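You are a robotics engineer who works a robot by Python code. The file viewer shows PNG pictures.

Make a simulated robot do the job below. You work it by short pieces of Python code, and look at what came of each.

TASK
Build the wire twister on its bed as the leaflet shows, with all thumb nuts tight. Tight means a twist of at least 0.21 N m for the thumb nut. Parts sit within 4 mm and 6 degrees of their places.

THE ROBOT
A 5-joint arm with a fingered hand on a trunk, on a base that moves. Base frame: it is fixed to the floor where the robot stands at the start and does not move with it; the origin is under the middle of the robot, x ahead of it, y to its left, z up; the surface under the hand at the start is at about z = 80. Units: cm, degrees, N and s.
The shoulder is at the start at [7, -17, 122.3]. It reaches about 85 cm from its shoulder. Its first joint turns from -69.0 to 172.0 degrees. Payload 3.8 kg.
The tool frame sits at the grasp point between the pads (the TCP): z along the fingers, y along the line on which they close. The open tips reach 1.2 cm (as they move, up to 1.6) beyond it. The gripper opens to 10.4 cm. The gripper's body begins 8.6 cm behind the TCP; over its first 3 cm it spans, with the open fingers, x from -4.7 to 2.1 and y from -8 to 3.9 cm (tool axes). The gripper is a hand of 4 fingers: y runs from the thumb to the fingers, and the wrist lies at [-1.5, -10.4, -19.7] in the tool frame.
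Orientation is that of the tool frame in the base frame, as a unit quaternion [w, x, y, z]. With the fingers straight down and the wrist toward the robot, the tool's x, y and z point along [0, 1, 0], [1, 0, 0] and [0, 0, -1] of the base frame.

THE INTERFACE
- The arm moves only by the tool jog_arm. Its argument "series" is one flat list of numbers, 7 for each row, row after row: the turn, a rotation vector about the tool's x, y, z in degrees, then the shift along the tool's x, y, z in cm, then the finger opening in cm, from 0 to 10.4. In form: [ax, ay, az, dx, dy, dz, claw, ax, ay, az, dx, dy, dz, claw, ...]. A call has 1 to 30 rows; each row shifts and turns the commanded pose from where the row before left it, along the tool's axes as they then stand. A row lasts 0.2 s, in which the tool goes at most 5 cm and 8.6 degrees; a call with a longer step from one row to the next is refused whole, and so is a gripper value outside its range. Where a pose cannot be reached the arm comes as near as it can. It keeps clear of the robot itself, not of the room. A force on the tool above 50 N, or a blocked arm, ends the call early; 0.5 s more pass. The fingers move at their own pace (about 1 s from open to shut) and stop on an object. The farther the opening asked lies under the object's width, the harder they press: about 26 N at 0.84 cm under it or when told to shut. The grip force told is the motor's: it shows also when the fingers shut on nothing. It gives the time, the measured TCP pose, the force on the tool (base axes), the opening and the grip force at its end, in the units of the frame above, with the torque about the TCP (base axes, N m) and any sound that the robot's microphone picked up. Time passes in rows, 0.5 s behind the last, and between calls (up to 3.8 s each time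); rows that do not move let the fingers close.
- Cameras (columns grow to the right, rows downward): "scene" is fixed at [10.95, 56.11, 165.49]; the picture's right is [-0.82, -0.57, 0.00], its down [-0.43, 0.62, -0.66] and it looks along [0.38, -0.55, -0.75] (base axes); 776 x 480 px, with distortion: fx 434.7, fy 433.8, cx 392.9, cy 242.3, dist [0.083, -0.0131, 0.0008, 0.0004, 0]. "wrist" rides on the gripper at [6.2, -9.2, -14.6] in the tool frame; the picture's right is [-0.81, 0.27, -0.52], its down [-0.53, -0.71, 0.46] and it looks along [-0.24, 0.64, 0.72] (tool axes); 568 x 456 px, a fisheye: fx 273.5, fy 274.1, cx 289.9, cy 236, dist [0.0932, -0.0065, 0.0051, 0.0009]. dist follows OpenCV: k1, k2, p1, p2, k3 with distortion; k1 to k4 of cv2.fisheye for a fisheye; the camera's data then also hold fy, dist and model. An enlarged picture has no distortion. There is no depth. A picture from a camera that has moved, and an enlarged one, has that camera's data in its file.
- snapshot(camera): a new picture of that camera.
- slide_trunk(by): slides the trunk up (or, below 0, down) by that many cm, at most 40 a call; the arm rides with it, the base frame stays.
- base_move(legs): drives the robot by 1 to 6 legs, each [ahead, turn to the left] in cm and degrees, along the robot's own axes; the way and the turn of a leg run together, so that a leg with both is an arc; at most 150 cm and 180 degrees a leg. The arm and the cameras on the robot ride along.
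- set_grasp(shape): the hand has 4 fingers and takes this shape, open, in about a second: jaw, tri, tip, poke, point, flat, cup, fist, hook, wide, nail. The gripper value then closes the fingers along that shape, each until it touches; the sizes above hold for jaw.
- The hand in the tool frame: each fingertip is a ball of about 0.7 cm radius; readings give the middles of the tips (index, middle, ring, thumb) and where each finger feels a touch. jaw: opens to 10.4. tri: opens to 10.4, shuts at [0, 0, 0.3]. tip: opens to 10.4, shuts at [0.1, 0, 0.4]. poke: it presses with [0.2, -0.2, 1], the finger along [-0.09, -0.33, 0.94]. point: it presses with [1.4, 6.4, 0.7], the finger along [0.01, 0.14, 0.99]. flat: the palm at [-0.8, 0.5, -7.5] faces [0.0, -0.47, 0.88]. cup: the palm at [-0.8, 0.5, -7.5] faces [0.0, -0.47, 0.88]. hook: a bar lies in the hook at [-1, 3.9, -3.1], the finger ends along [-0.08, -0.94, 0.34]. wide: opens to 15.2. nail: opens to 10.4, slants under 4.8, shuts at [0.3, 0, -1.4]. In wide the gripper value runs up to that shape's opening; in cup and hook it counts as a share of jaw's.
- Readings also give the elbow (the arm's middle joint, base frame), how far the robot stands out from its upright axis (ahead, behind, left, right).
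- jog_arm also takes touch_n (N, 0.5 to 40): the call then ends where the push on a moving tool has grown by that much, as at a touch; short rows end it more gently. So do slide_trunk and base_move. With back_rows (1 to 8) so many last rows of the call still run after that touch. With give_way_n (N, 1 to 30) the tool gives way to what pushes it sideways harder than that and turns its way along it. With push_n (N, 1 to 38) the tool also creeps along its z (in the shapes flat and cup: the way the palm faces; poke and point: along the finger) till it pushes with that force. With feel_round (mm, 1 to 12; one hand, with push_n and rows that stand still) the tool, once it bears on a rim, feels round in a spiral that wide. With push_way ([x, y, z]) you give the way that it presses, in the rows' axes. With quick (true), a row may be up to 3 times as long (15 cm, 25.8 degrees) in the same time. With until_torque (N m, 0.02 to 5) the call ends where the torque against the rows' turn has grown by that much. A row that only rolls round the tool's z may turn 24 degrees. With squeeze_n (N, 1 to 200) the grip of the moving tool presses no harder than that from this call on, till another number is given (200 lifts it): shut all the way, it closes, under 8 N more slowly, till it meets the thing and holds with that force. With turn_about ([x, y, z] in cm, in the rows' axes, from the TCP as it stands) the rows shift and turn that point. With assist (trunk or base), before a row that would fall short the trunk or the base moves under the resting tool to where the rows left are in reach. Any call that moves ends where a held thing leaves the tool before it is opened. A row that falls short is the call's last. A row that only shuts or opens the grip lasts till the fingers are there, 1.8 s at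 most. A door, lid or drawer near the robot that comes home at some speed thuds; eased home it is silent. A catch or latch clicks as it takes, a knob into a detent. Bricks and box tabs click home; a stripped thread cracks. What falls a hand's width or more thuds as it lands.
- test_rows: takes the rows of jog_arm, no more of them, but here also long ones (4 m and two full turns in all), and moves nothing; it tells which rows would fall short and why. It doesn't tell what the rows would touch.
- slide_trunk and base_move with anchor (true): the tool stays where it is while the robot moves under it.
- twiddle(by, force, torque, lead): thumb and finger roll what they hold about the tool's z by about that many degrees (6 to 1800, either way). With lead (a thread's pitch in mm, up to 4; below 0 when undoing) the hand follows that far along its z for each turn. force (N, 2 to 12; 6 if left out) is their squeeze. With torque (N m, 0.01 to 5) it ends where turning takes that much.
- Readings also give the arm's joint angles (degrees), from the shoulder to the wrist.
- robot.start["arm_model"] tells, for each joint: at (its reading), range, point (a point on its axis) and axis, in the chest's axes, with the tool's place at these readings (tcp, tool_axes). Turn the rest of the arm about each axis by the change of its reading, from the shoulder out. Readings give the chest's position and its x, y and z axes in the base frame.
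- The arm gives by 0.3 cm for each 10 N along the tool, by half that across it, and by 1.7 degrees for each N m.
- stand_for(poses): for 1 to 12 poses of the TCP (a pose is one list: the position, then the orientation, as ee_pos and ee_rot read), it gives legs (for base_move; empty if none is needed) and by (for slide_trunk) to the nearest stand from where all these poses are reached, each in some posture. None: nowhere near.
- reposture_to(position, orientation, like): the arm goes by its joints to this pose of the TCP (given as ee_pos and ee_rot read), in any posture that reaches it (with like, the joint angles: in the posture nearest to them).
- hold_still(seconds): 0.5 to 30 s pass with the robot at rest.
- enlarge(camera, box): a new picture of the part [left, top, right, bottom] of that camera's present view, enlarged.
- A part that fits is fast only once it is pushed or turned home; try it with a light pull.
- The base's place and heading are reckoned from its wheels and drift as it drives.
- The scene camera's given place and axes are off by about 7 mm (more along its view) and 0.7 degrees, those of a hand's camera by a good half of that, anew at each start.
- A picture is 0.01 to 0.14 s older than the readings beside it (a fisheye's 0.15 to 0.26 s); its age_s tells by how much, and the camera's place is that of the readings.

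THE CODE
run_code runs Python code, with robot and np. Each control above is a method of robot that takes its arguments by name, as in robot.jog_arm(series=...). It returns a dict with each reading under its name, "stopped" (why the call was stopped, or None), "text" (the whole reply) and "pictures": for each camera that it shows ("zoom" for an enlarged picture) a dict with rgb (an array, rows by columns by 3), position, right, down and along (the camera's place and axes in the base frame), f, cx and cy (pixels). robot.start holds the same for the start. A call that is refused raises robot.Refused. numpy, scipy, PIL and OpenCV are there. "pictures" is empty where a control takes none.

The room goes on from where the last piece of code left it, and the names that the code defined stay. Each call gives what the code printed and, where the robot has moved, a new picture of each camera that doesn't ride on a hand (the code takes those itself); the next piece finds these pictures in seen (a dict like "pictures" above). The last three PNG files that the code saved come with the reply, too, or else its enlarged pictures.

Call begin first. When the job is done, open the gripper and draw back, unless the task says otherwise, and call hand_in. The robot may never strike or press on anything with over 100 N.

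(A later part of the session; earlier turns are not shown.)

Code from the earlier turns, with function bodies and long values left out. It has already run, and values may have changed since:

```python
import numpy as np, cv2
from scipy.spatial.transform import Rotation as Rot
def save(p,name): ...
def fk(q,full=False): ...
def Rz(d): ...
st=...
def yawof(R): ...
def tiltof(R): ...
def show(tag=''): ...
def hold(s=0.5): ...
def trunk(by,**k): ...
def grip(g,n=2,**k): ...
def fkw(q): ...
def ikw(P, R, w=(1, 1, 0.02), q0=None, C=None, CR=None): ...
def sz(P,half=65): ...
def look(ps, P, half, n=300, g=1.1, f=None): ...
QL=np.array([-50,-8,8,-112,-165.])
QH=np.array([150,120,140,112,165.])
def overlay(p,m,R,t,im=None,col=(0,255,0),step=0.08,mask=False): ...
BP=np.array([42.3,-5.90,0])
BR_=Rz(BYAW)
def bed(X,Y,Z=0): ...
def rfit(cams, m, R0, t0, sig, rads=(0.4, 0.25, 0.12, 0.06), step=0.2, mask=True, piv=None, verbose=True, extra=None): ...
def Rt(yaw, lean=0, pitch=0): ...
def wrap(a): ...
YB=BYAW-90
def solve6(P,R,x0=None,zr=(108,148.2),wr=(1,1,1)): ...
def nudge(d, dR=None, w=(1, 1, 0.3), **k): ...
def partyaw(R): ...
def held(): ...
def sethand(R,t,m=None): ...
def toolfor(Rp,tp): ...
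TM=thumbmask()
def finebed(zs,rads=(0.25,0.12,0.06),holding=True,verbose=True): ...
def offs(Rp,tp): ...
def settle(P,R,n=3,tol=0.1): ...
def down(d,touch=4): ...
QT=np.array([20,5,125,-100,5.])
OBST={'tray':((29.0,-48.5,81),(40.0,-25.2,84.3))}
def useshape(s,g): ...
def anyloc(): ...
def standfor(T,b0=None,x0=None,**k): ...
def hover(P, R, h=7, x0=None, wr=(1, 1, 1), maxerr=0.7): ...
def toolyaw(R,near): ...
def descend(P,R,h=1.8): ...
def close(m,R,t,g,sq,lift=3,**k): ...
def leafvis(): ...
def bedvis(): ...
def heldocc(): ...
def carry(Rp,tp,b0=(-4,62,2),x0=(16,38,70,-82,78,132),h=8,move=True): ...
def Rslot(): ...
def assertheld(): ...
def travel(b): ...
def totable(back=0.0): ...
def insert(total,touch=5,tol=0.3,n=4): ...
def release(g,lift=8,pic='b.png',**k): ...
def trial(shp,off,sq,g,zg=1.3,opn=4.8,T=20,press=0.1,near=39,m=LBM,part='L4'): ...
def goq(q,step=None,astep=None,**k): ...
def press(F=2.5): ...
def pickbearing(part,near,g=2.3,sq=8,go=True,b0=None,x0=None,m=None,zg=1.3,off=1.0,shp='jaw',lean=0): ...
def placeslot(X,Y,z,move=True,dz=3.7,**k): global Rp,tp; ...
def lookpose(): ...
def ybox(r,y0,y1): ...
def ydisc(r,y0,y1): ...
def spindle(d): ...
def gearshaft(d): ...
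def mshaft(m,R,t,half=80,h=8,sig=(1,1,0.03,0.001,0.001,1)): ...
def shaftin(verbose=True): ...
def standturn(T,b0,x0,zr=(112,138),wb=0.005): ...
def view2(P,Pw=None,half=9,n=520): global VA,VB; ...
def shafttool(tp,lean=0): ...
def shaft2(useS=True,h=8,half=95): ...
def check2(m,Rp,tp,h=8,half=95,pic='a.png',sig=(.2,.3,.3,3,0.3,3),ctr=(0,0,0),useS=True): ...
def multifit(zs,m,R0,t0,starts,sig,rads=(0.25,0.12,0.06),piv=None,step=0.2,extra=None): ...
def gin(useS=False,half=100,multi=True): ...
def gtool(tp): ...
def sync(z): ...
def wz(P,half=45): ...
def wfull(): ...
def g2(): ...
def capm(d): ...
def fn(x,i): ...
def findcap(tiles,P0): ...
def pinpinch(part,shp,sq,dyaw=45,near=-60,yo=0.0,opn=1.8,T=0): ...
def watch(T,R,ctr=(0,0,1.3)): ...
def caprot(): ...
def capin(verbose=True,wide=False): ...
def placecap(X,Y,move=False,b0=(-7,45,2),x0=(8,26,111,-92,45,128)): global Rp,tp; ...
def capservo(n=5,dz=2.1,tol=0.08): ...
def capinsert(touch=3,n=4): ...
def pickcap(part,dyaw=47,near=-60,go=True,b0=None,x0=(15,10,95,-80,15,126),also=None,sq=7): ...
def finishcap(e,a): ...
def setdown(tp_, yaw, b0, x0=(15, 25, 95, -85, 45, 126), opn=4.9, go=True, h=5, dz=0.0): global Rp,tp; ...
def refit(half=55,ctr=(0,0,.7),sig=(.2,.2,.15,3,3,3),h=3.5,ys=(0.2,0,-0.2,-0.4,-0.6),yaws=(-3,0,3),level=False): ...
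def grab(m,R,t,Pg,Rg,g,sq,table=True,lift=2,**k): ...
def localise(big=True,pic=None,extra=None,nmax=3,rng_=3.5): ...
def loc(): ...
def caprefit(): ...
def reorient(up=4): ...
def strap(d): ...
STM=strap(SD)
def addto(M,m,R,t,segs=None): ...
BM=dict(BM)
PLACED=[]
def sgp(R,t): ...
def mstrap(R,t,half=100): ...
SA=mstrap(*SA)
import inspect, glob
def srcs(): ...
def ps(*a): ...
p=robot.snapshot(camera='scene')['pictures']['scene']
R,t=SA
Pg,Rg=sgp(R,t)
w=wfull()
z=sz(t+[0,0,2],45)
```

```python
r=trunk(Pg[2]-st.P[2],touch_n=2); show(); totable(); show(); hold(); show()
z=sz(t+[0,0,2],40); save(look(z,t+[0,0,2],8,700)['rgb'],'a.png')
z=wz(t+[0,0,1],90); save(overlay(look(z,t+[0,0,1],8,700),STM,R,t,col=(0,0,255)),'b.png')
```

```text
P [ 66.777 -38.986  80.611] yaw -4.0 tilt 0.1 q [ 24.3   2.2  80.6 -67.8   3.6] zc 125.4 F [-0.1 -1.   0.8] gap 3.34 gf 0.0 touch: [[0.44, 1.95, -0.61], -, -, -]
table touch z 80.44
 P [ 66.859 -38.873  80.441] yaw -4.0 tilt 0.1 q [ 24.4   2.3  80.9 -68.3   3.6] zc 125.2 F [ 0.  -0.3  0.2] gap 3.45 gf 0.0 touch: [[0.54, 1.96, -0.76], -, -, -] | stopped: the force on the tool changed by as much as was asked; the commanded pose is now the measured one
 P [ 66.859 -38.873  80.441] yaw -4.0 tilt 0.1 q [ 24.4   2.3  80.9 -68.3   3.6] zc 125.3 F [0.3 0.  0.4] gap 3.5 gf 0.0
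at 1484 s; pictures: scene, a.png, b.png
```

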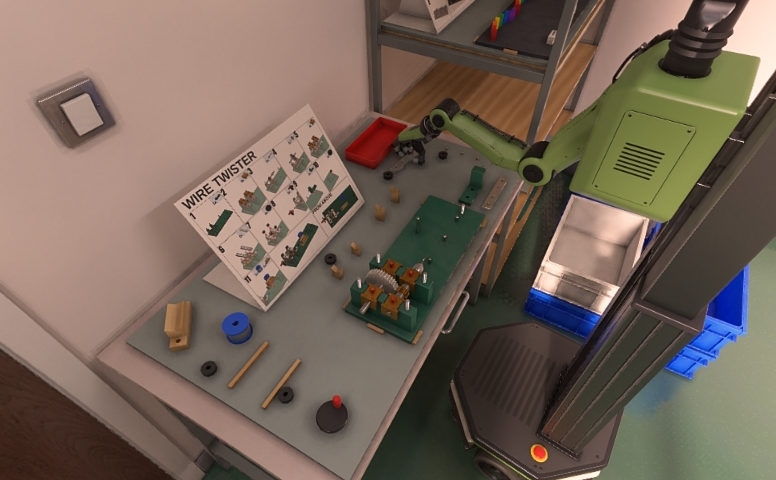

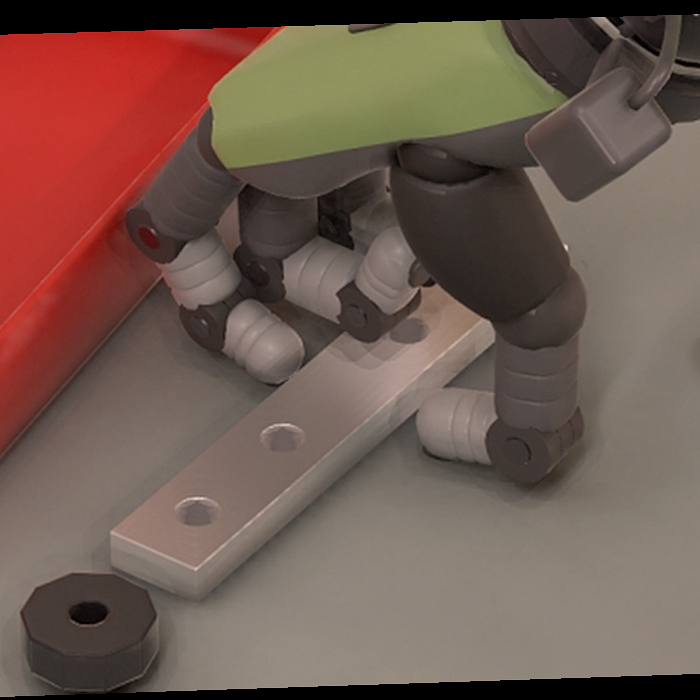

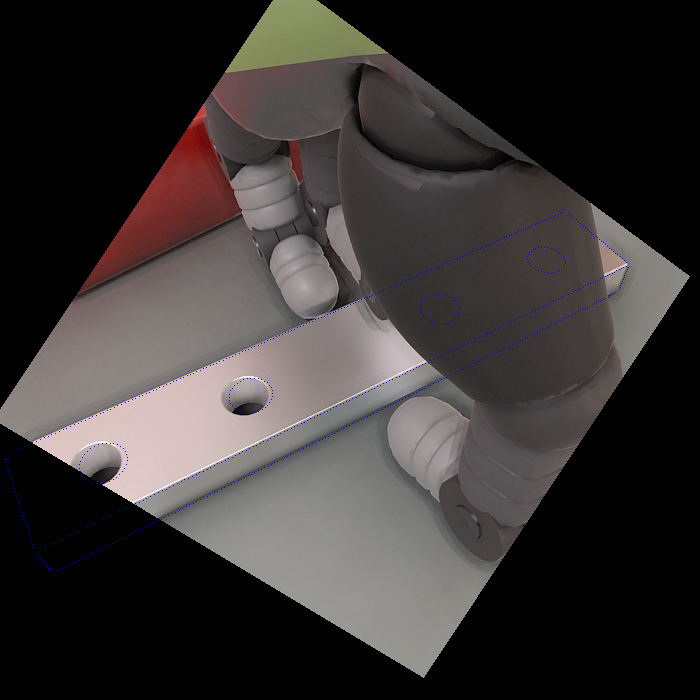

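```python
press(); show()
close(STM,R,t,0.0,8,lift=1.2); show()
z=sz(t+[0,0,2],40); save(look(z,t+[0,0,2],9,700)['rgb'],'a.png')
hold(3); show(); print(st.tips)
z=sz(t+[0,0,2],40); save(look(z,t+[0,0,2],9,700)['rgb'],'b.png')
```

```text
P [ 66.93  -38.971  80.561] yaw -4.0 tilt 0.2 q [ 24.4   2.2  80.9 -68.1   3.6] zc 125.3 F [ 0.5 -0.3  2.5] gap 3.41 gf 0.0 touch: [[0.62, 1.98, -0.69], -, -, -]
closed P [ 66.951 -38.863  80.451] yaw -4.0 tilt 0.1 q [ 24.4   2.2  80.9 -68.2   3.6] zc 125.3 F [0.1 0.2 1.7] gap 1.98 gf 8.1 touch: [[0.05, 1.19, -1.01], -, -, [0.01, -1.22, -1.27]]
F [ 0.14  0.2  -0.92] tips [[0.36, 1.7, -1.29], [-0.79, -0.3, -5.77], [-2.44, -0.53, -6.61], [0.22, -1.84, -1.51]]
 P [ 66.91  -38.969  81.521] yaw -4.2 tilt 0.1 q [ 24.4   2.3  80.8 -68.1   3.6] zc 126.4 F [ 0.1  0.2 -0.9] gap 1.9 gf 8.3 touch: [[0.16, 1.2, -1.06], -, -, [-0.02, -1.22, -1.16]]
 P [ 66.91  -38.969  81.521] yaw -4.2 tilt 0.1 q [ 24.4   2.3  80.8 -68.1   3.6] zc 126.4 F [-0.  -0.  -0.8] gap 1.89 gf 8.4 touch: [[0.01, 1.17, -1.2], -, -, [-0.02, -1.18, -1.23]]
[[ 0.3   1.7  -1.45]
 [-0.79 -0.3  -5.77]
 [-2.44 -0.53 -6.61]
 [ 0.22 -1.84 -1.51]]
at 1492 s; pictures: scene, a.png, b.png
```

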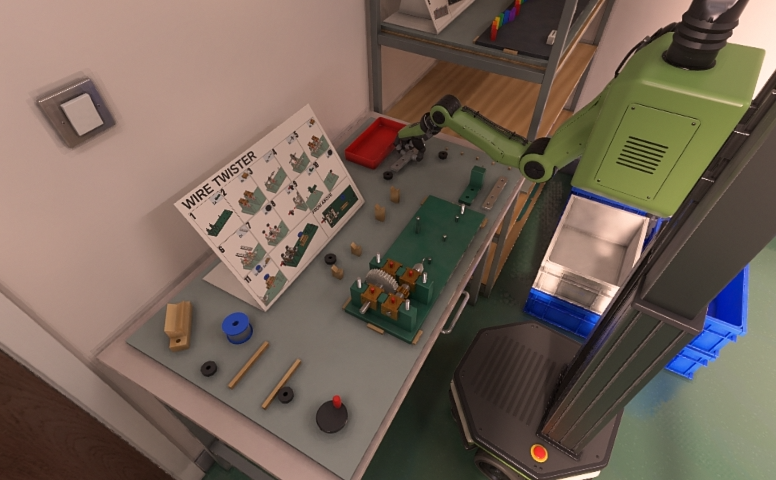

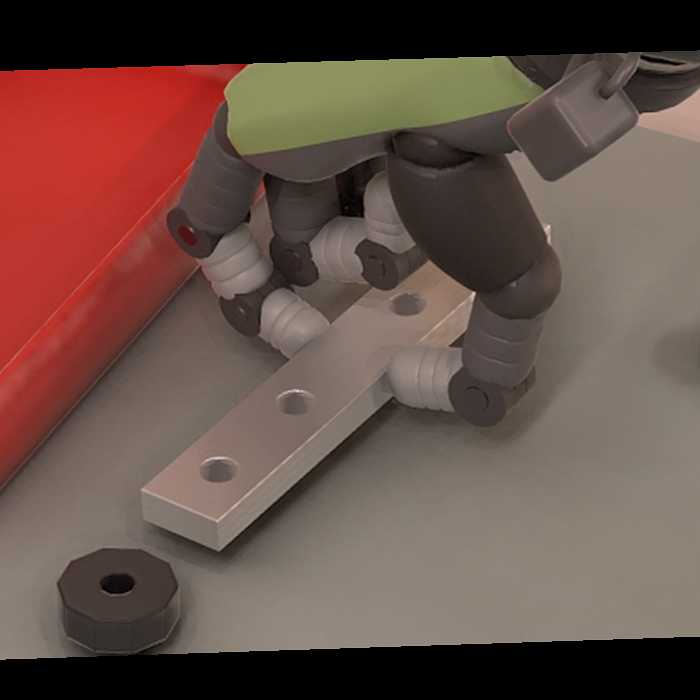

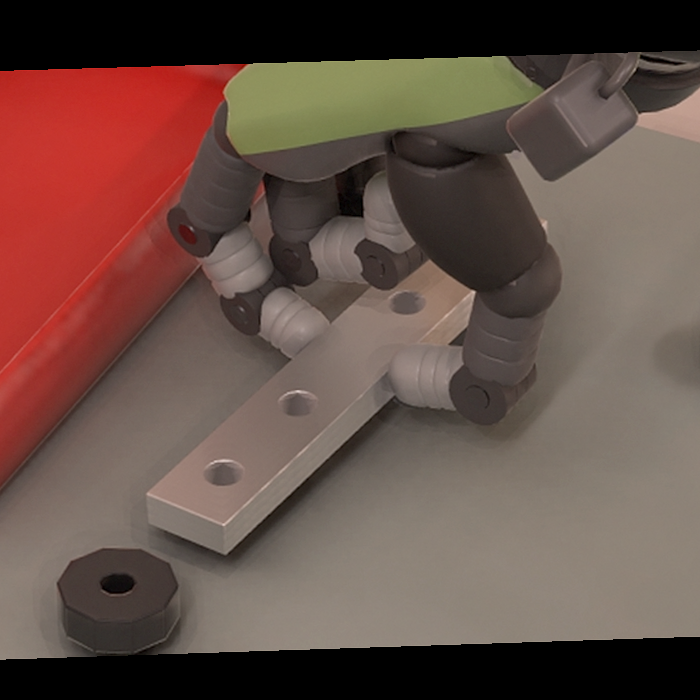

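```python
def stfit(half=105,sig=(.3,.3,.2,4,4,4),useS=True,starts=None,pic='a.png',h=9):
    R,t=held(); c=t+R@[0,0,.5]; zs=[dict(wz(c,half),hm=TM)]
    R,t=held()
    R,t=multifit(zs,st.m,R,t,starts or [np.r_[st.R[:,1]*y,0,0,b] for y in (0.2,0,-0.2) for b in (-4,0,4)],sig,piv=t+R@[0,0,.5],step=0.2); sethand(R,t)
    st.im=overlay(look(zs[0],t+R@[0,0,.5],h,700),st.m,R,t,col=(0,0,255)); save(st.im,pic)
    print('in hand',st.th,'tilt',np.degrees(np.arctan2(R[:2,2],R[2,2])).round(1),'yaw %.1f'%partyaw(R),'q %d %.2f'%(st.fitq[0],st.fitq[3]))
stfit(); hold(5); print(st.tips[[0,3]]); stfit(); hold(5); print(st.tips[[0,3]]); stfit()
z=sz(t+[0,0,2],40); save(overlay(look(z,t+[0,0,2],9,700),STM,*held(),col=(0,0,255)),'b.png')
```

```text
in hand [ 0.385 -0.173 -0.369] tilt [0.2 2.6] yaw 86.3 q 155 0.73
[[ 0.3   1.7  -1.45]
 [ 0.22 -1.84 -1.51]]
in hand [ 0.432 -0.189 -0.39 ] tilt [0.1 2.7] yaw 86.1 q 162 0.75
[[ 0.2   1.56 -1.37]
 [ 0.22 -1.91 -1.51]]
in hand [ 0.474 -0.243 -0.397] tilt [-1.1  2.7] yaw 86.7 q 163 0.77
at 1502 s; pictures: scene, a.png, b.png
```

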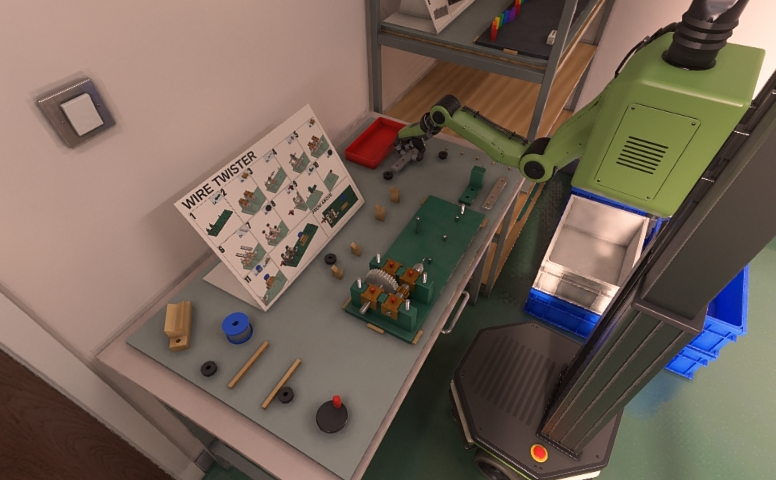

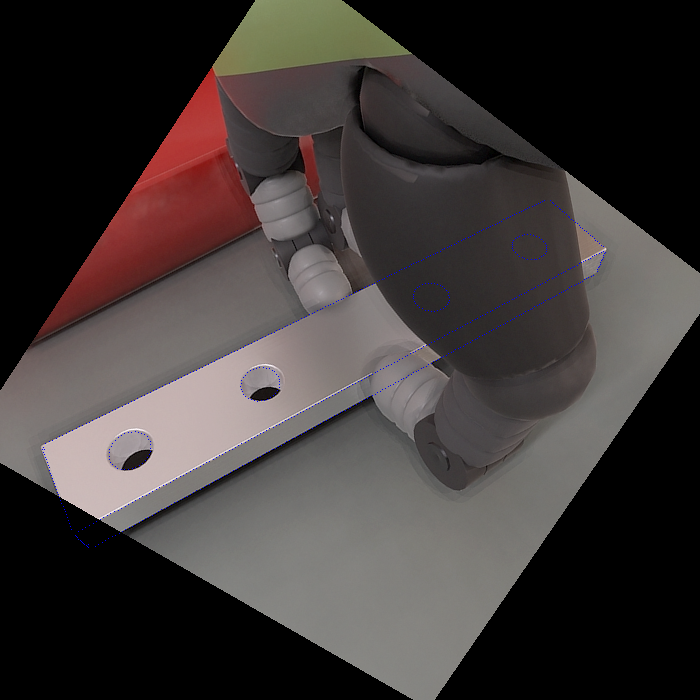

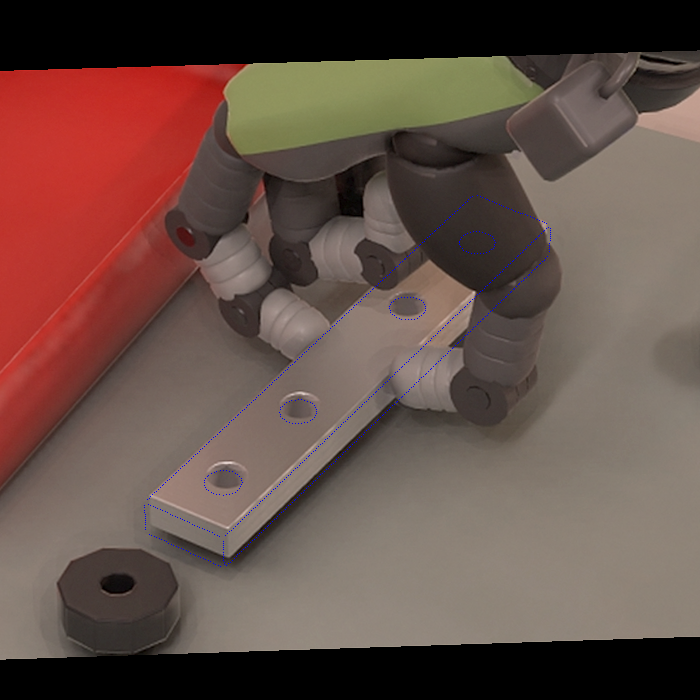

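```python
for i in range(2):
    trunk(1.0); trunk(-1.0)
nudge([-1,0,0]); nudge([0.5,0,0]); hold(3); show(); print(st.tips[[0,3]]); stfit()
p,R_=fk(QT); print(p,yawof(R_),tiltof(R_))
Rp=BR_@Rz(-90); Rp=min([Rp,Rp@Rz(180)],key=lambda Rp:abs(wrap(yawof(Rp@st.Rh.T)-YB))); 
for Y in (19,11):
    tp=bed(0,Y,92.3); P,R_=toolfor(Rp,tp); print(P,yawof(R_),tiltof(R_))
    for b0 in [(-5,61,0),(0,40,0),(3,20,0)]:
        b,Y_=standfor([(P,R_)],b0=b0,x0=(16,38,70,-82,78,132),zr=(112,137))
```

```text
P [ 66.396 -38.977  81.631] yaw -4.2 tilt 0.1 q [ 23.5   2.3  81.8 -68.3   3.6] zc 126.5 F [ 0.   0.  -0.7] gap 1.97 gf 7.8 touch: [[0.05, 1.15, -1.15], -, -, [0.03, -1.21, -1.17]]
[[ 0.36  1.71 -1.41]
 [ 0.35 -1.75 -1.46]]
in hand [ 0.495 -0.174 -0.422] tilt [-0.3  2.7] yaw 83.2 q 171 0.74
[ 53.269 -18.767 -27.333] -5.071211828278914 8.321698559071578
[40.396 12.816 91.854] -82.91761878526148 2.7253699356050034
stand [-7.4 62.4 -1.1] gap 6.9 [[15.0, 36.0, 89.0, -94.0, 76.0, 133.0]] err 0.00
stand [-3.4 51.8  5.7] gap -0.0 [[-1.0, 37.0, 111.0, -107.0, 91.0, 134.0]] err 0.00
stand [-4.  46.5 13.5] gap 0.0 [[-8.0, 37.0, 112.0, -107.0, 102.0, 137.0]] err 0.00
[41.008  4.84  91.854] -82.91761878526148 2.7253699356050034
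stand [-7.8 59.2 -3.4] gap 6.2 [[22.0, 36.0, 79.0, -89.0, 70.0, 132.0]] err 0.00
stand [-3.9 47.8  2.7] gap -0.0 [[3.0, 36.0, 103.0, -101.0, 86.0, 134.0]] err 0.00
stand [-3.8 40.9 10.1] gap -0.0 [[-4.0, 37.0, 111.0, -107.0, 96.0, 135.0]] err 0.00
at 1509 s; pictures: scene, a.png
```

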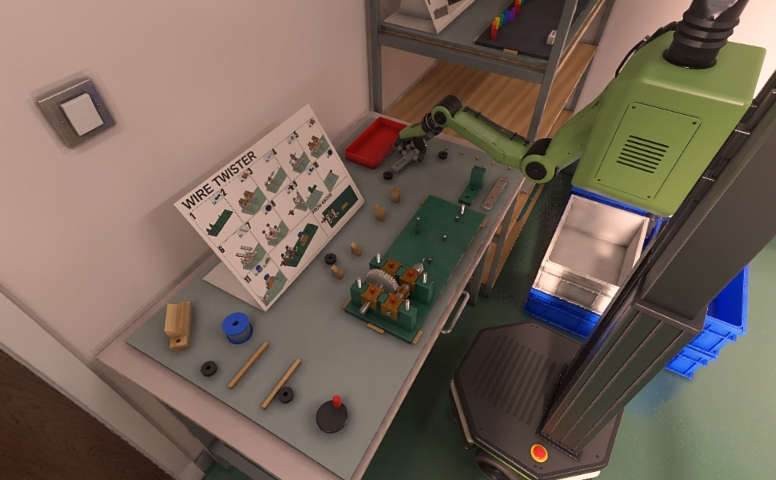

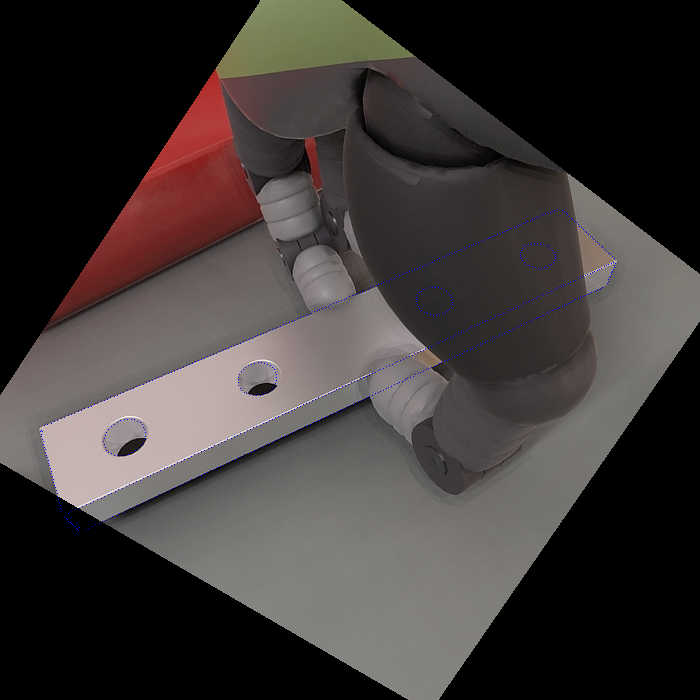

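```python
trunk(8); assertheld(); 
travel(np.array([-7.4,61,-1.5])); show(); stfit()
```

```text
legs [[0.0, 98.7], [82.8, 0.0], [0.0, -99.9]] clear 13
base at [-6.874 57.86  -1.657] goal [-7.4 61.  -1.5]
coarse (0.49, -1.0, array([-1., -2.])) loc q 2273 0.31 base [-6.175 59.673 -1.195] Dz 0.08
 P [ 46.786  39.707 112.866] yaw -6.3 tilt 8.3 q [  20.1    5.   125.1 -100.1    5. ] zc 140.3 F [-0.1 -0.1 -0.7] gap 1.86 gf 7.8 touch: [[-0.05, 1.15, -1.06], -, -, [0.12, -1.14, -1.13]]
in hand [ 0.41  -0.135 -0.358] tilt [-7.9  6.1] yaw 81.9 q 166 0.76
at 1529 s; pictures: scene, a.png
```

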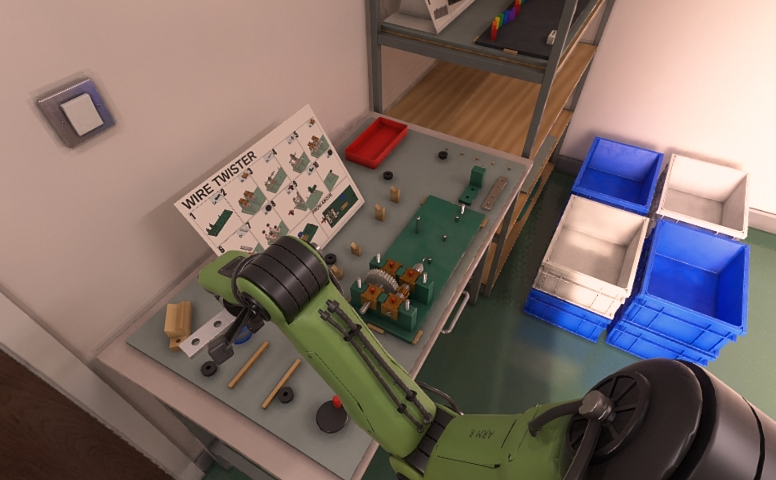

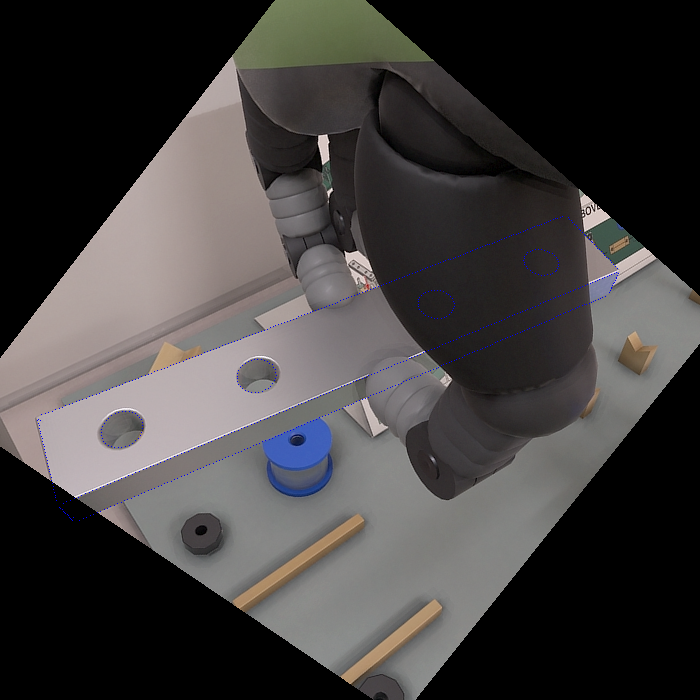

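```python
Rp=BR_@Rz(-90); Rp=min([Rp,Rp@Rz(180)],key=lambda Rp:abs(wrap(yawof(Rp@st.Rh.T)-YB)))
tp=bed(0,19,92.25); P,R_=toolfor(Rp,tp)
x=hover(P,R_,h=6,x0=(15,36,89,-94,76,133)); hold(); assertheld(); localise(big=False,extra=heldocc()); stfit(); show(); print(offs(Rp,tp))
z=wz(tp,120); c=look(z,tp+[0,0,2],10,800); im=overlay(c,BM,BR_,BP); save(overlay(c,STM,*held(),im=im,col=(0,0,255)),'a.png')
z=sz(tp,55); c=look(z,tp+[0,0,2],10,800); save(c['rgb'],'b.png')
```

```text
loc q 1328 0.30 base [-6.123 59.493 -1.209] Dz 0.03
in hand [ 0.384 -0.186 -0.406] tilt [ 0.1 -0.3] yaw 6.7 q 164 0.67
 P [40.469 12.517 97.92 ] yaw -84.3 tilt 3.9 q [  13.4   36.1   99.6 -103.2   78.9] zc 135.5 F [-0.1  0.2 -1.2] gap 1.86 gf 8.1 touch: [[-0.06, 1.21, -1.05], -, -, [-0.05, -1.14, -1.31]]
(array([-0.065, -0.304,  6.102]), array([0.329, 0.047, 2.311]))
at 1535 s; pictures: scene, a.png, b.png
```

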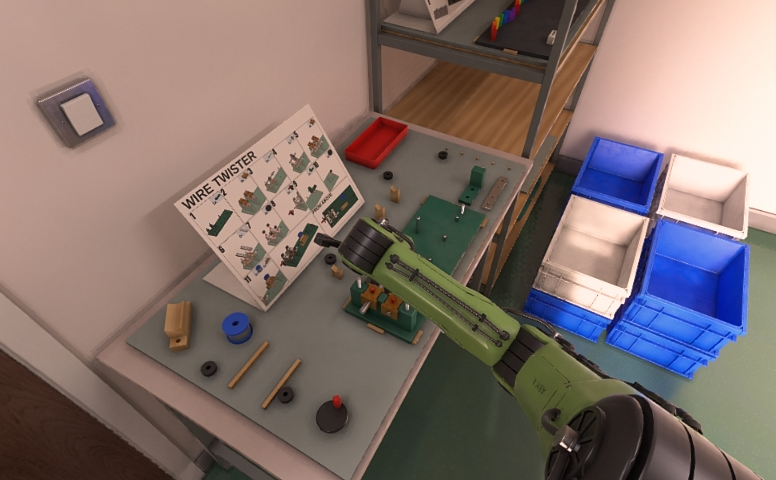

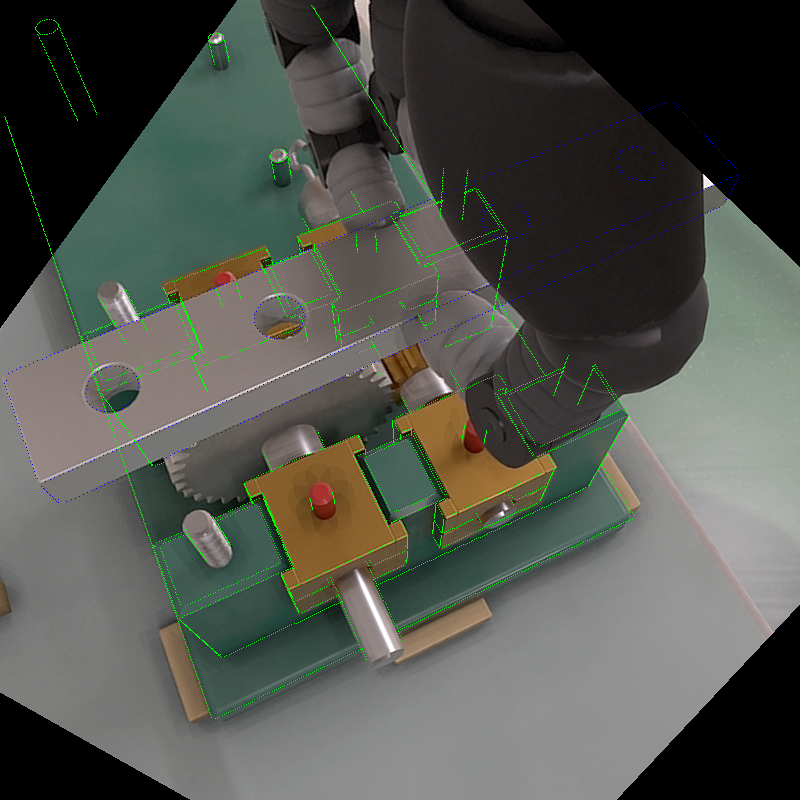

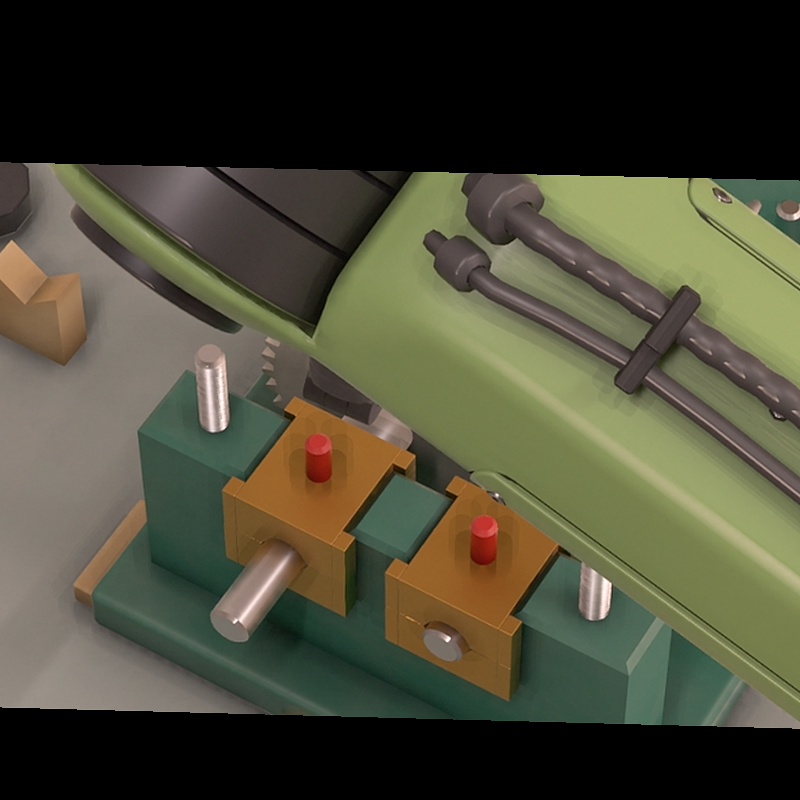

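```python
open('lib38.py','w').write('''
def exact(P,R,wr=(1,1,1)):
    # small exact move by arm and trunk, with the present error of the arm taken out
    p0,R0=fkw(st.q); x,e=solve6(p0+(P-st.P),(R@st.R.T)@R0,x0=np.r_[st.q,st.C[2]+P[2]-st.P[2]],wr=wr)
    dz=x[5]-st.C[2]
    if dz>0.15: trunk(dz)
    if abs(dz)<=0.15:
        q,_=ikw(p0+(P-st.P),(R@st.R.T)@R0,w=(0.5,0.5,1.5)); goq(q)
    else: goq(x[:5])
    if dz<-0.15: trunk(dz,touch_n=3)
    return e
def holes():
    R,t=held(); return np.array([(t+R@[0,s*5.8,0]-tp-Rp@[0,s*5.8,0])@BR_ for s in ((1,-1) if (Rp@[0,1,0])@BR_[:,0]>0 else (-1,1))])
def stlook(pic='a.png',wide=False):
    z=wz(held()[1]+[0,0,-0.3],112); z=finebed([z],verbose=False)[0]; q=st.fitq
    R,t=held(); R,t=multifit([dict(z,hm=TM)],st.m,R,t,[np.r_[0,0,0,0,0,b] for b in ((-3,0,3) if not wide else (-6,-3,0,3,6))],(.15,.15,.1,3,3,4),piv=t+R@[0,0,.5],step=0.2); sethand(R,t)
    e,a=offs(Rp,tp); print('off',e.round(2),'ang',a.round(1),'holes',holes().round(2).tolist(),'bed %d %.2f'%(q[0],q[3]),'part %.2f'%st.fitq[3],'F',st.F.round(1))
    c=look(z,t+[0,0,0],9,800); im=overlay(c,BM,BR_,BP); st.im=overlay(c,st.m,*held(),im=im,col=(0,0,255)); st.z=z
    if pic: save(st.im,pic)
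    return e,a
def stservo(dz=0.6,n=5,tol=0.08):
    for i in range(n):
        e,a=stlook()
        if (np.abs(holes()[:,:2]).max()<tol and abs(e[2]-dz)<0.3) or i==n-1: break
        exact(*toolfor(Rp,tp+[0,0,dz])); hold()
    return e,a
''')
exec(open('lib38.py').read())
exact(*toolfor(Rp,tp+[0,0,2])); hold(); stservo(0.7,n=5)
```

```text
off [-0.07 -0.05  2.03] ang [ 0.1  0.2 -0.2] holes [[-0.07, -0.07, 2.01], [-0.07, -0.03, 2.05]] bed 1217 0.38 part 0.72 F [ 0.5  0.1 -0.5]
off [ 0.1  -0.01  0.75] ang [ 2.6 -0.2 -0.1] holes [[0.1, -0.02, 0.77], [0.1, -0.01, 0.74]] bed 1034 0.37 part 0.81 F [-0.2 -0.1 -1. ]
off [-0.07 -0.22  0.68] ang [-1.  -0.7  0.7] holes [[-0.07, -0.15, 0.75], [-0.07, -0.29, 0.61]] bed 1087 0.46 part 0.69 F [ 0.2 -0.5 -1. ]
off [-0.02 -0.01  0.58] ang [-0.5 -0.5 -1.9] holes [[-0.02, -0.2, 0.64], [-0.02, 0.18, 0.53]] bed 995 0.45 part 0.71 F [-0.4  0.1 -1.2]
off [-0.03  0.05  0.87] ang [-0.3  0.1 -0.1] holes [[-0.03, 0.04, 0.86], [-0.03, 0.06, 0.88]] bed 1027 0.43 part 0.70 F [ 0.  -0.2 -0.9]
at 1552 s; pictures: scene, a.png
```

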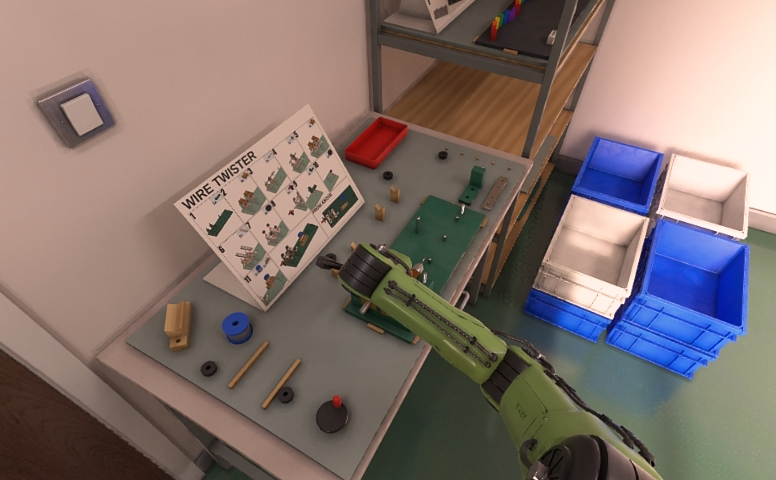

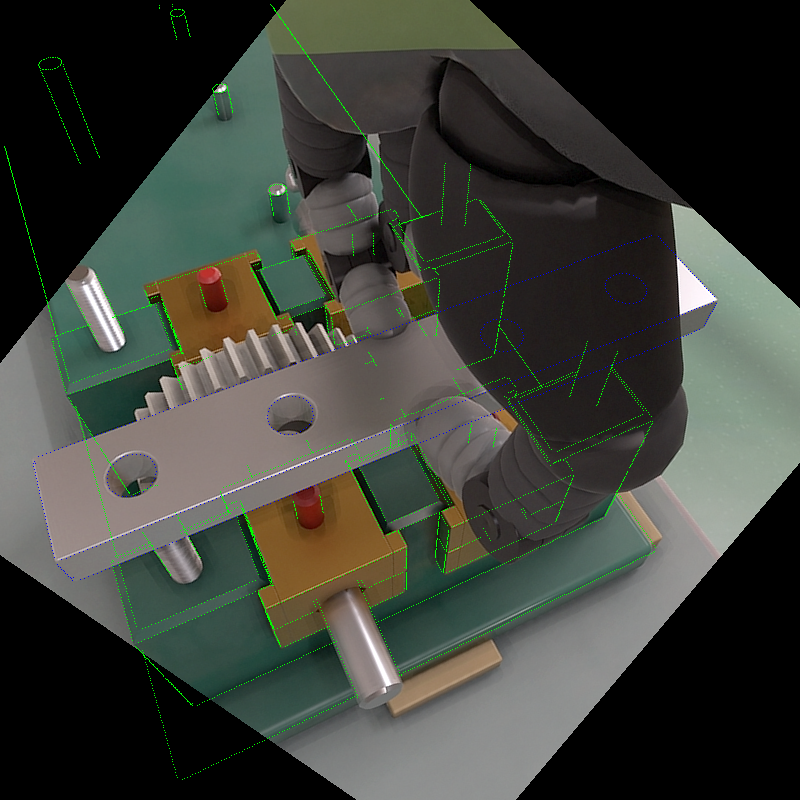

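```python
e,a=stlook(None)
if np.abs(holes()[:,:2]).max()<0.15:
    down(e[2]+0.75,touch=2); hold(); show(); stlook()
```

```text
off [-0.03  0.05  0.87] ang [-0.3  0.1 -0.1] holes [[-0.03, 0.04, 0.85], [-0.03, 0.06, 0.88]] bed 1028 0.43 part 0.71 F [ 0.  -0.2 -0.9]
down: off [ 0.28  0.26 -0.89] F [ 0.4 -0.1 -1. ] T [ 0.   -0.01 -0.03] 
 P [40.705 13.128 90.889] yaw -84.8 tilt 3.7 q [  15.    36.5  101.8 -107.1   78.2] zc 126.6 F [-0.  -0.1 -0.8] gap 1.83 gf 8.2 touch: [[0.07, 1.2, -1.03], -, -, [0.12, -1.19, -1.29]]
off [-0.01  0.   -0.72] ang [-0.4 -4.2 -0.1] holes [[-0.02, -0.01, -0.29], [0.01, 0.01, -1.15]] bed 835 0.42 part 0.69 F [-0.  -0.1 -0.8]
at 1554 s; pictures: scene, a.png
```

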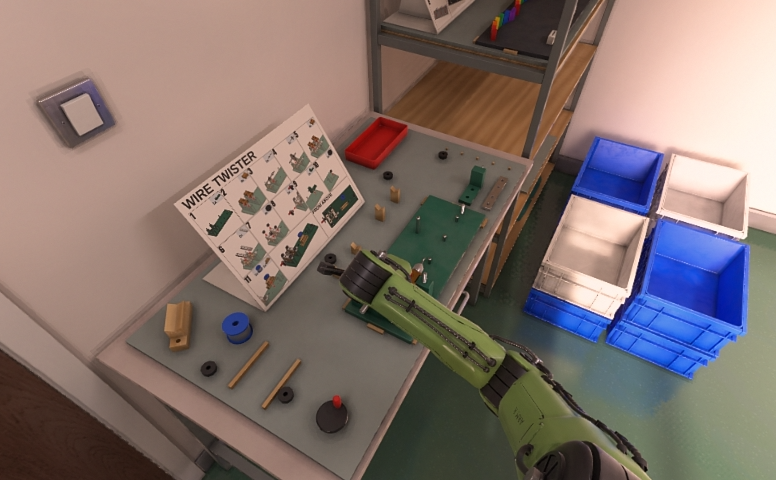

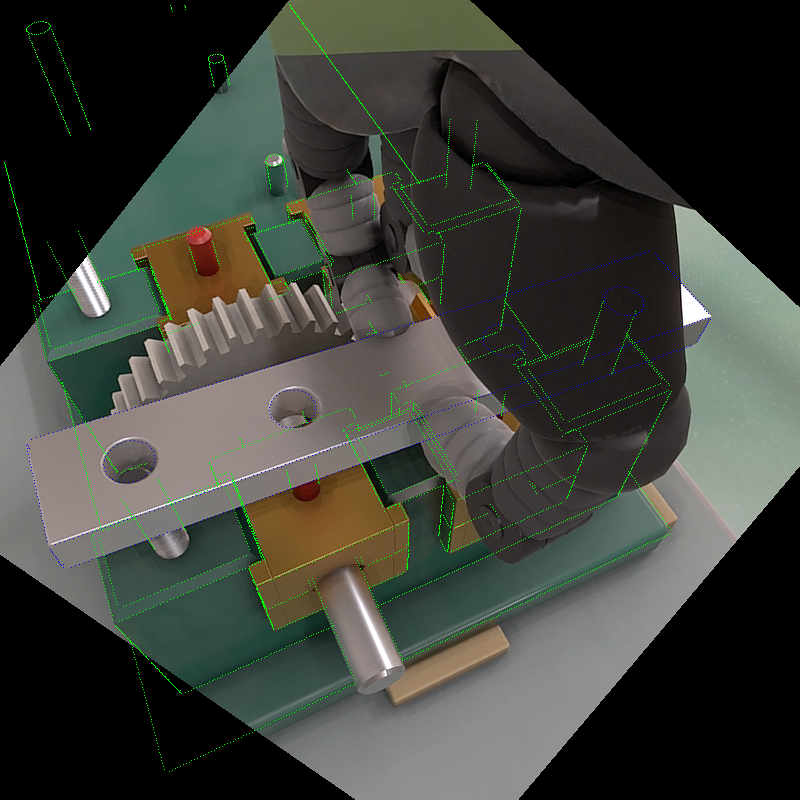

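```python
down(0.8,touch=3); hold(); show(); stlook()
```

```text
down: off [-0.11 -0.13 -1.6 ] F [ 1.3 -0.5 -0.1] T [-0.01  0.   -0.01] 
 P [40.314 12.727 90.209] yaw -84.7 tilt 3.7 q [  14.9   36.5  101.8 -107.1   78.2] zc 125.9 F [ 0.3 -0.1 -0.6] gap 1.83 gf 7.6 touch: [[-0.03, 1.25, -1.06], -, -, [0.01, -1.19, -1.16]]
off [-0.02 -0.01 -1.54] ang [-0.3 -2.7 -0.2] holes [[-0.02, -0.03, -1.27], [-0.01, 0.0, -1.81]] bed 793 0.48 part 0.73 F [ 0.3 -0.1 -0.6]
at 1556 s; pictures: scene, a.png
```

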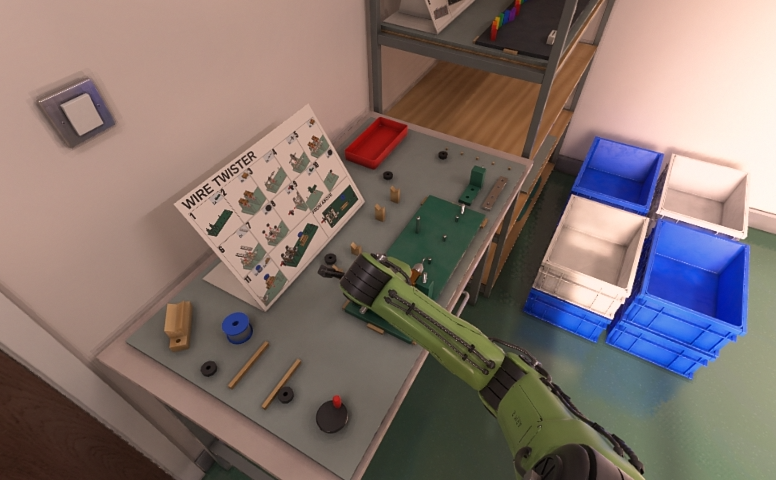

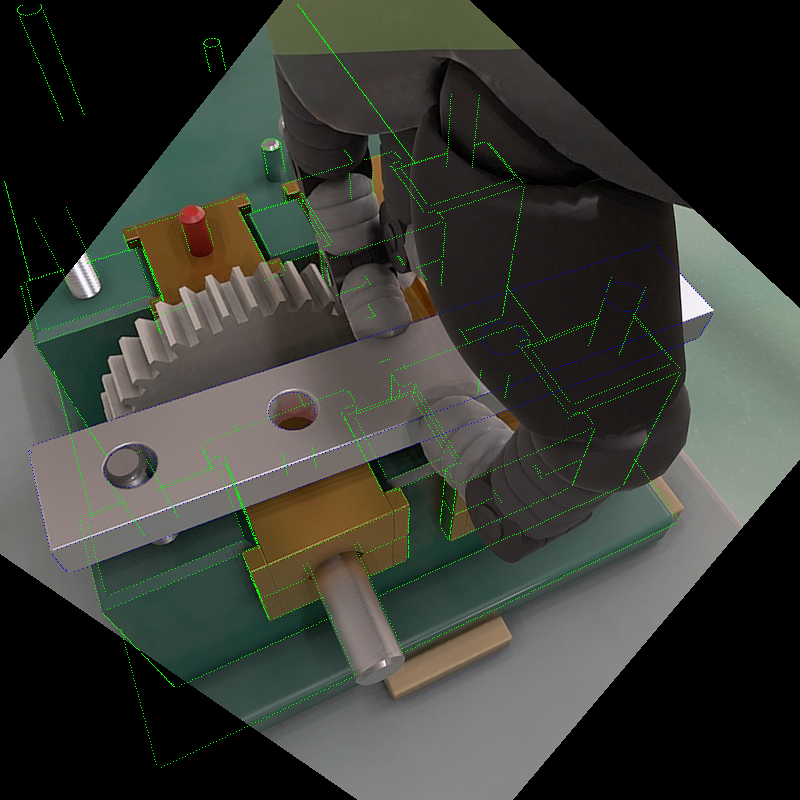

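```python
down(0.8,touch=2.5); hold(); show(); e,a=stlook()
if not st.r['stopped'] and st.F[2]<1 and e[2]>-2.7:
    down(0.8,touch=2.5); hold(); show(); e,a=stlook()
```

```text
down: off [-0.    0.09 -2.2 ] F [ 0.5  0.1 -1.6] T [0.01 0.05 0.  ] stop
 P [40.433 12.943 89.592] yaw -84.7 tilt 3.6 q [  15.1   36.5  102.  -107.4   78. ] zc 125.2 F [ 0.6 -2.1 -0.5] gap 1.83 gf 8.1 touch: [[0.01, 1.2, -1.07], -, -, [0.09, -1.27, -1.27]]
off [-0.    0.   -2.17] ang [-0.1 -2.6 -0.2] holes [[-0.01, -0.02, -1.91], [0.01, 0.03, -2.43]] bed 722 0.41 part 0.74 F [ 0.6 -2.1 -0.5]
down: off [ 0.13 -0.05 -2.5 ] F [ 0.6  0.8 -0.4] T [ 0.03  0.   -0.02] stop
 P [40.56  12.824 89.34 ] yaw -84.5 tilt 3.5 q [  15.    36.5  101.7 -107.    78.1] zc 124.9 F [ 0.7 -0.1 -1. ] gap 1.83 gf 8.2 touch: [[-0.02, 1.21, -1.1], -, -, [-0.02, -1.2, -1.25]]
off [-0.01 -0.28 -2.26] ang [-0.3 -3.1  0.1] holes [[-0.02, -0.26, -1.95], [-0.0, -0.29, -2.58]] bed 584 0.29 part 0.72 F [ 0.7 -0.1 -1. ]
at 1559 s; pictures: scene, a.png
```

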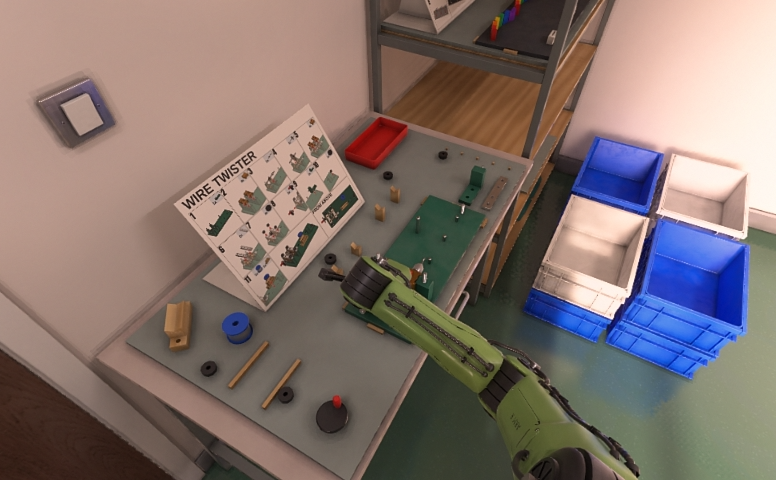

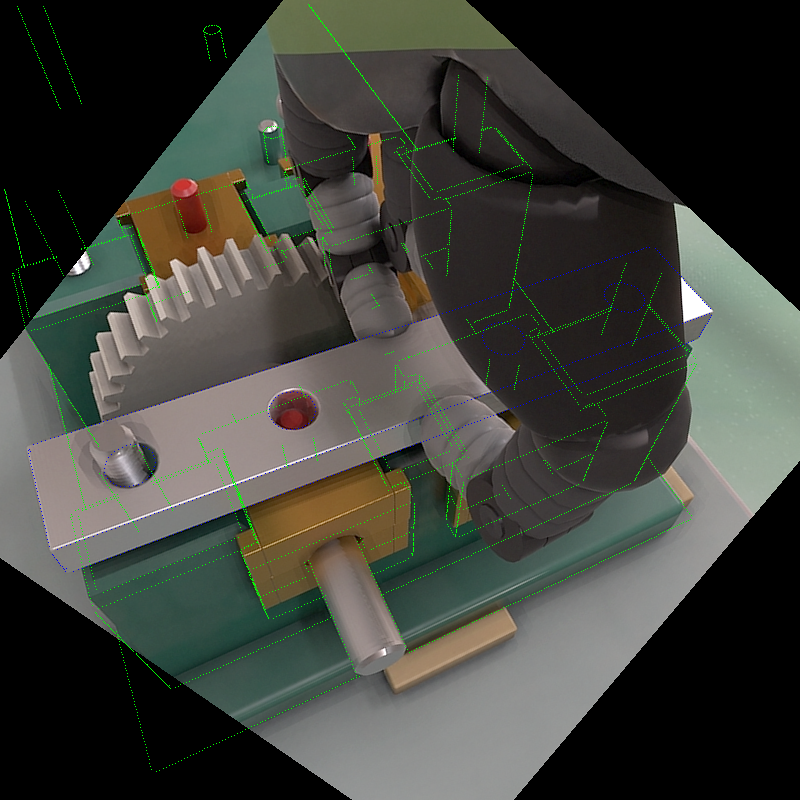

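```python
grip(2.8,3); show(); st.m=None; r=trunk(3,touch_n=4); show(); trunk(4); hold()
tp=bed(0,19,89.23)
z=wz(tp,110); PLACED.append((STM,Rp,tp)); z=finebed([z],holding=False)[0]; PLACED.pop()
R,t=rfit([z],STM,Rp,tp,(.1,.1,.4,3,3,1),rads=(0.3,0.15,0.06),step=0.15); print((t-tp)@BR_,np.degrees(Rot.from_matrix(R@Rp.T).as_rotvec()))
c=look(z,tp,9,800); save(overlay(c,STM,Rp,tp,col=(0,0,255)),'a.png')
```

```text
P [40.245 12.83  89.332] yaw -84.6 tilt 3.7 q [  15.    36.5  101.8 -107.    78.1] zc 124.9 F [ 0.2  0.2 -0.3] gap 2.84 gf 0.1 
 P [40.333 12.691 92.322] yaw -84.6 tilt 3.7 q [  14.9   36.5  101.7 -106.9   78.2] zc 128.0 F [ 0.3  0.7 -0.2] gap 2.84 gf 0.1 
fit n=1106/1189 med=0.014 in=0.47 dx [-0.19  -0.137  0.008 -0.001  0.     0.084]
fit n=216/220 med=0.005 in=0.80 dx [-0.002 -0.053 -0.161 -1.18  -0.012  0.11 ]
[-0.006 -0.053 -0.161] [-1.18  -0.012  0.11 ]
at 1565 s; pictures: scene, a.png
```

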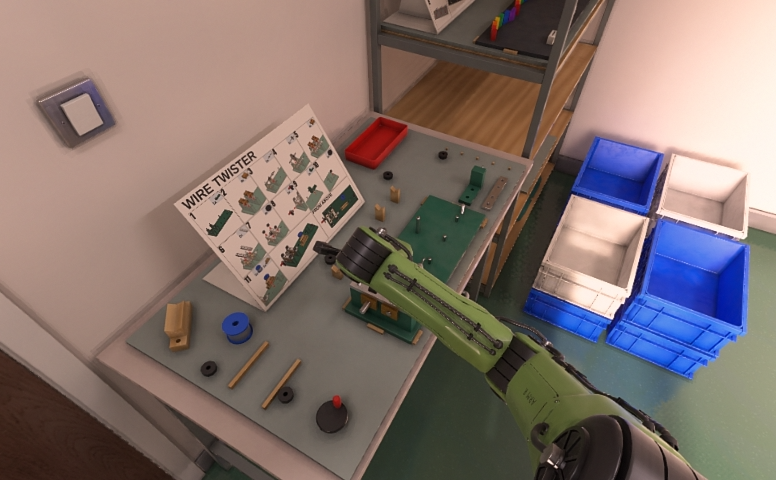

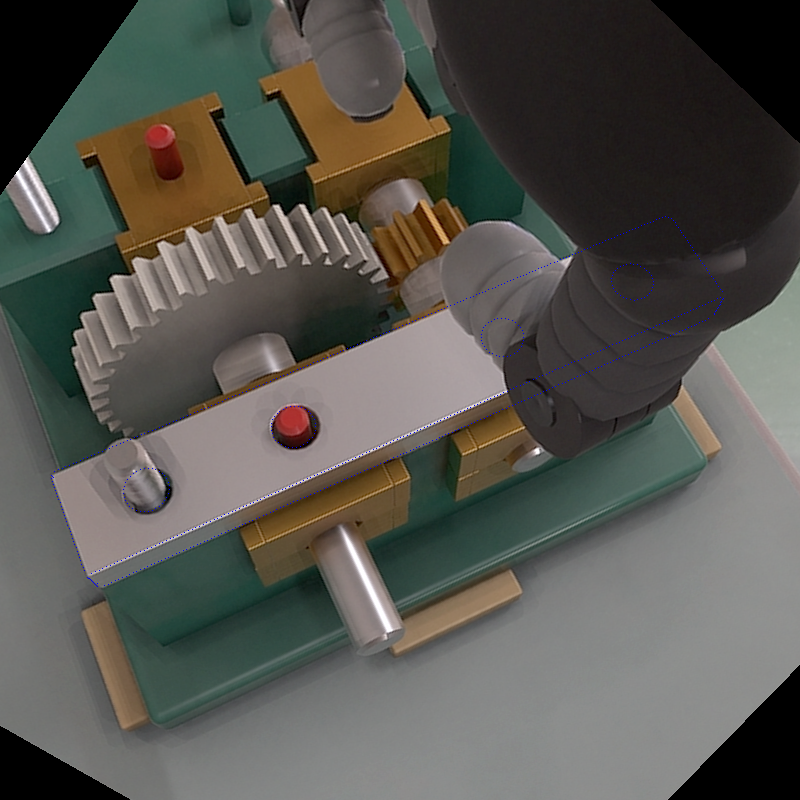

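```python
import copy
BM_nostrap=copy.deepcopy(BM)
addto(BM,STM,Rp,bed(0,19,89.23)); 
useshape('tip',6)
P0=np.array([43.3,-39.5,86.5]); R0=Rt(4,0)
b,Y=standfor([(P0,R0)],b0=(-5,-20,-5),x0=(15,10,100,-85,20,128),zr=(112,137))
travel(b); x=hover(P0,R0,h=10,x0=Y[0]); hold(); loc(); show()
z=wz([42,-37,83],110); save(look(z,[42,-37,83],10,800)['rgb'],'a.png')
s=sz([42,-37,83],35); save(look(s,[42,-37,83],10,800)['rgb'],'b.png')
```

```text
stand [ -8.8 -24.9  -3.4] gap 4.1 [[9.0, -5.0, 103.0, -76.0, -8.0, 131.0]] err 0.00
legs [[0.0, 89.4], [-84.3, 0.0], [0.0, -91.7]] clear 8
base at [ -8.312 -21.792  -3.409] goal [ -8.781 -24.943  -3.378]
leaf n 1092 dx [-2.686 -1.345  0.    -0.665] med 0.36 base [-11.02  -22.614  -4.074]
coarse (0.8, -0.5, array([-0.3 ,  0.45])) loc q 923 0.40 base [-10.688 -22.881  -3.797] Dz 0.04
turn -0.6 ahead 4.8 gap 5.8 [[18.0, -5.0, 124.0, -105.0, -8.0, 117.0]] err [0.361]
NOT LOCALISED 25 77
 P [ 43.415 -39.498  96.471] yaw 3.8 tilt 0.2 q [  23.3   -5.1  125.1 -111.9   -7.9] zc 123.6 F [-0.2  0.1 -0.2] gap 5.86 gf 0.1
at 1596 s; pictures: scene, a.png, b.png
```

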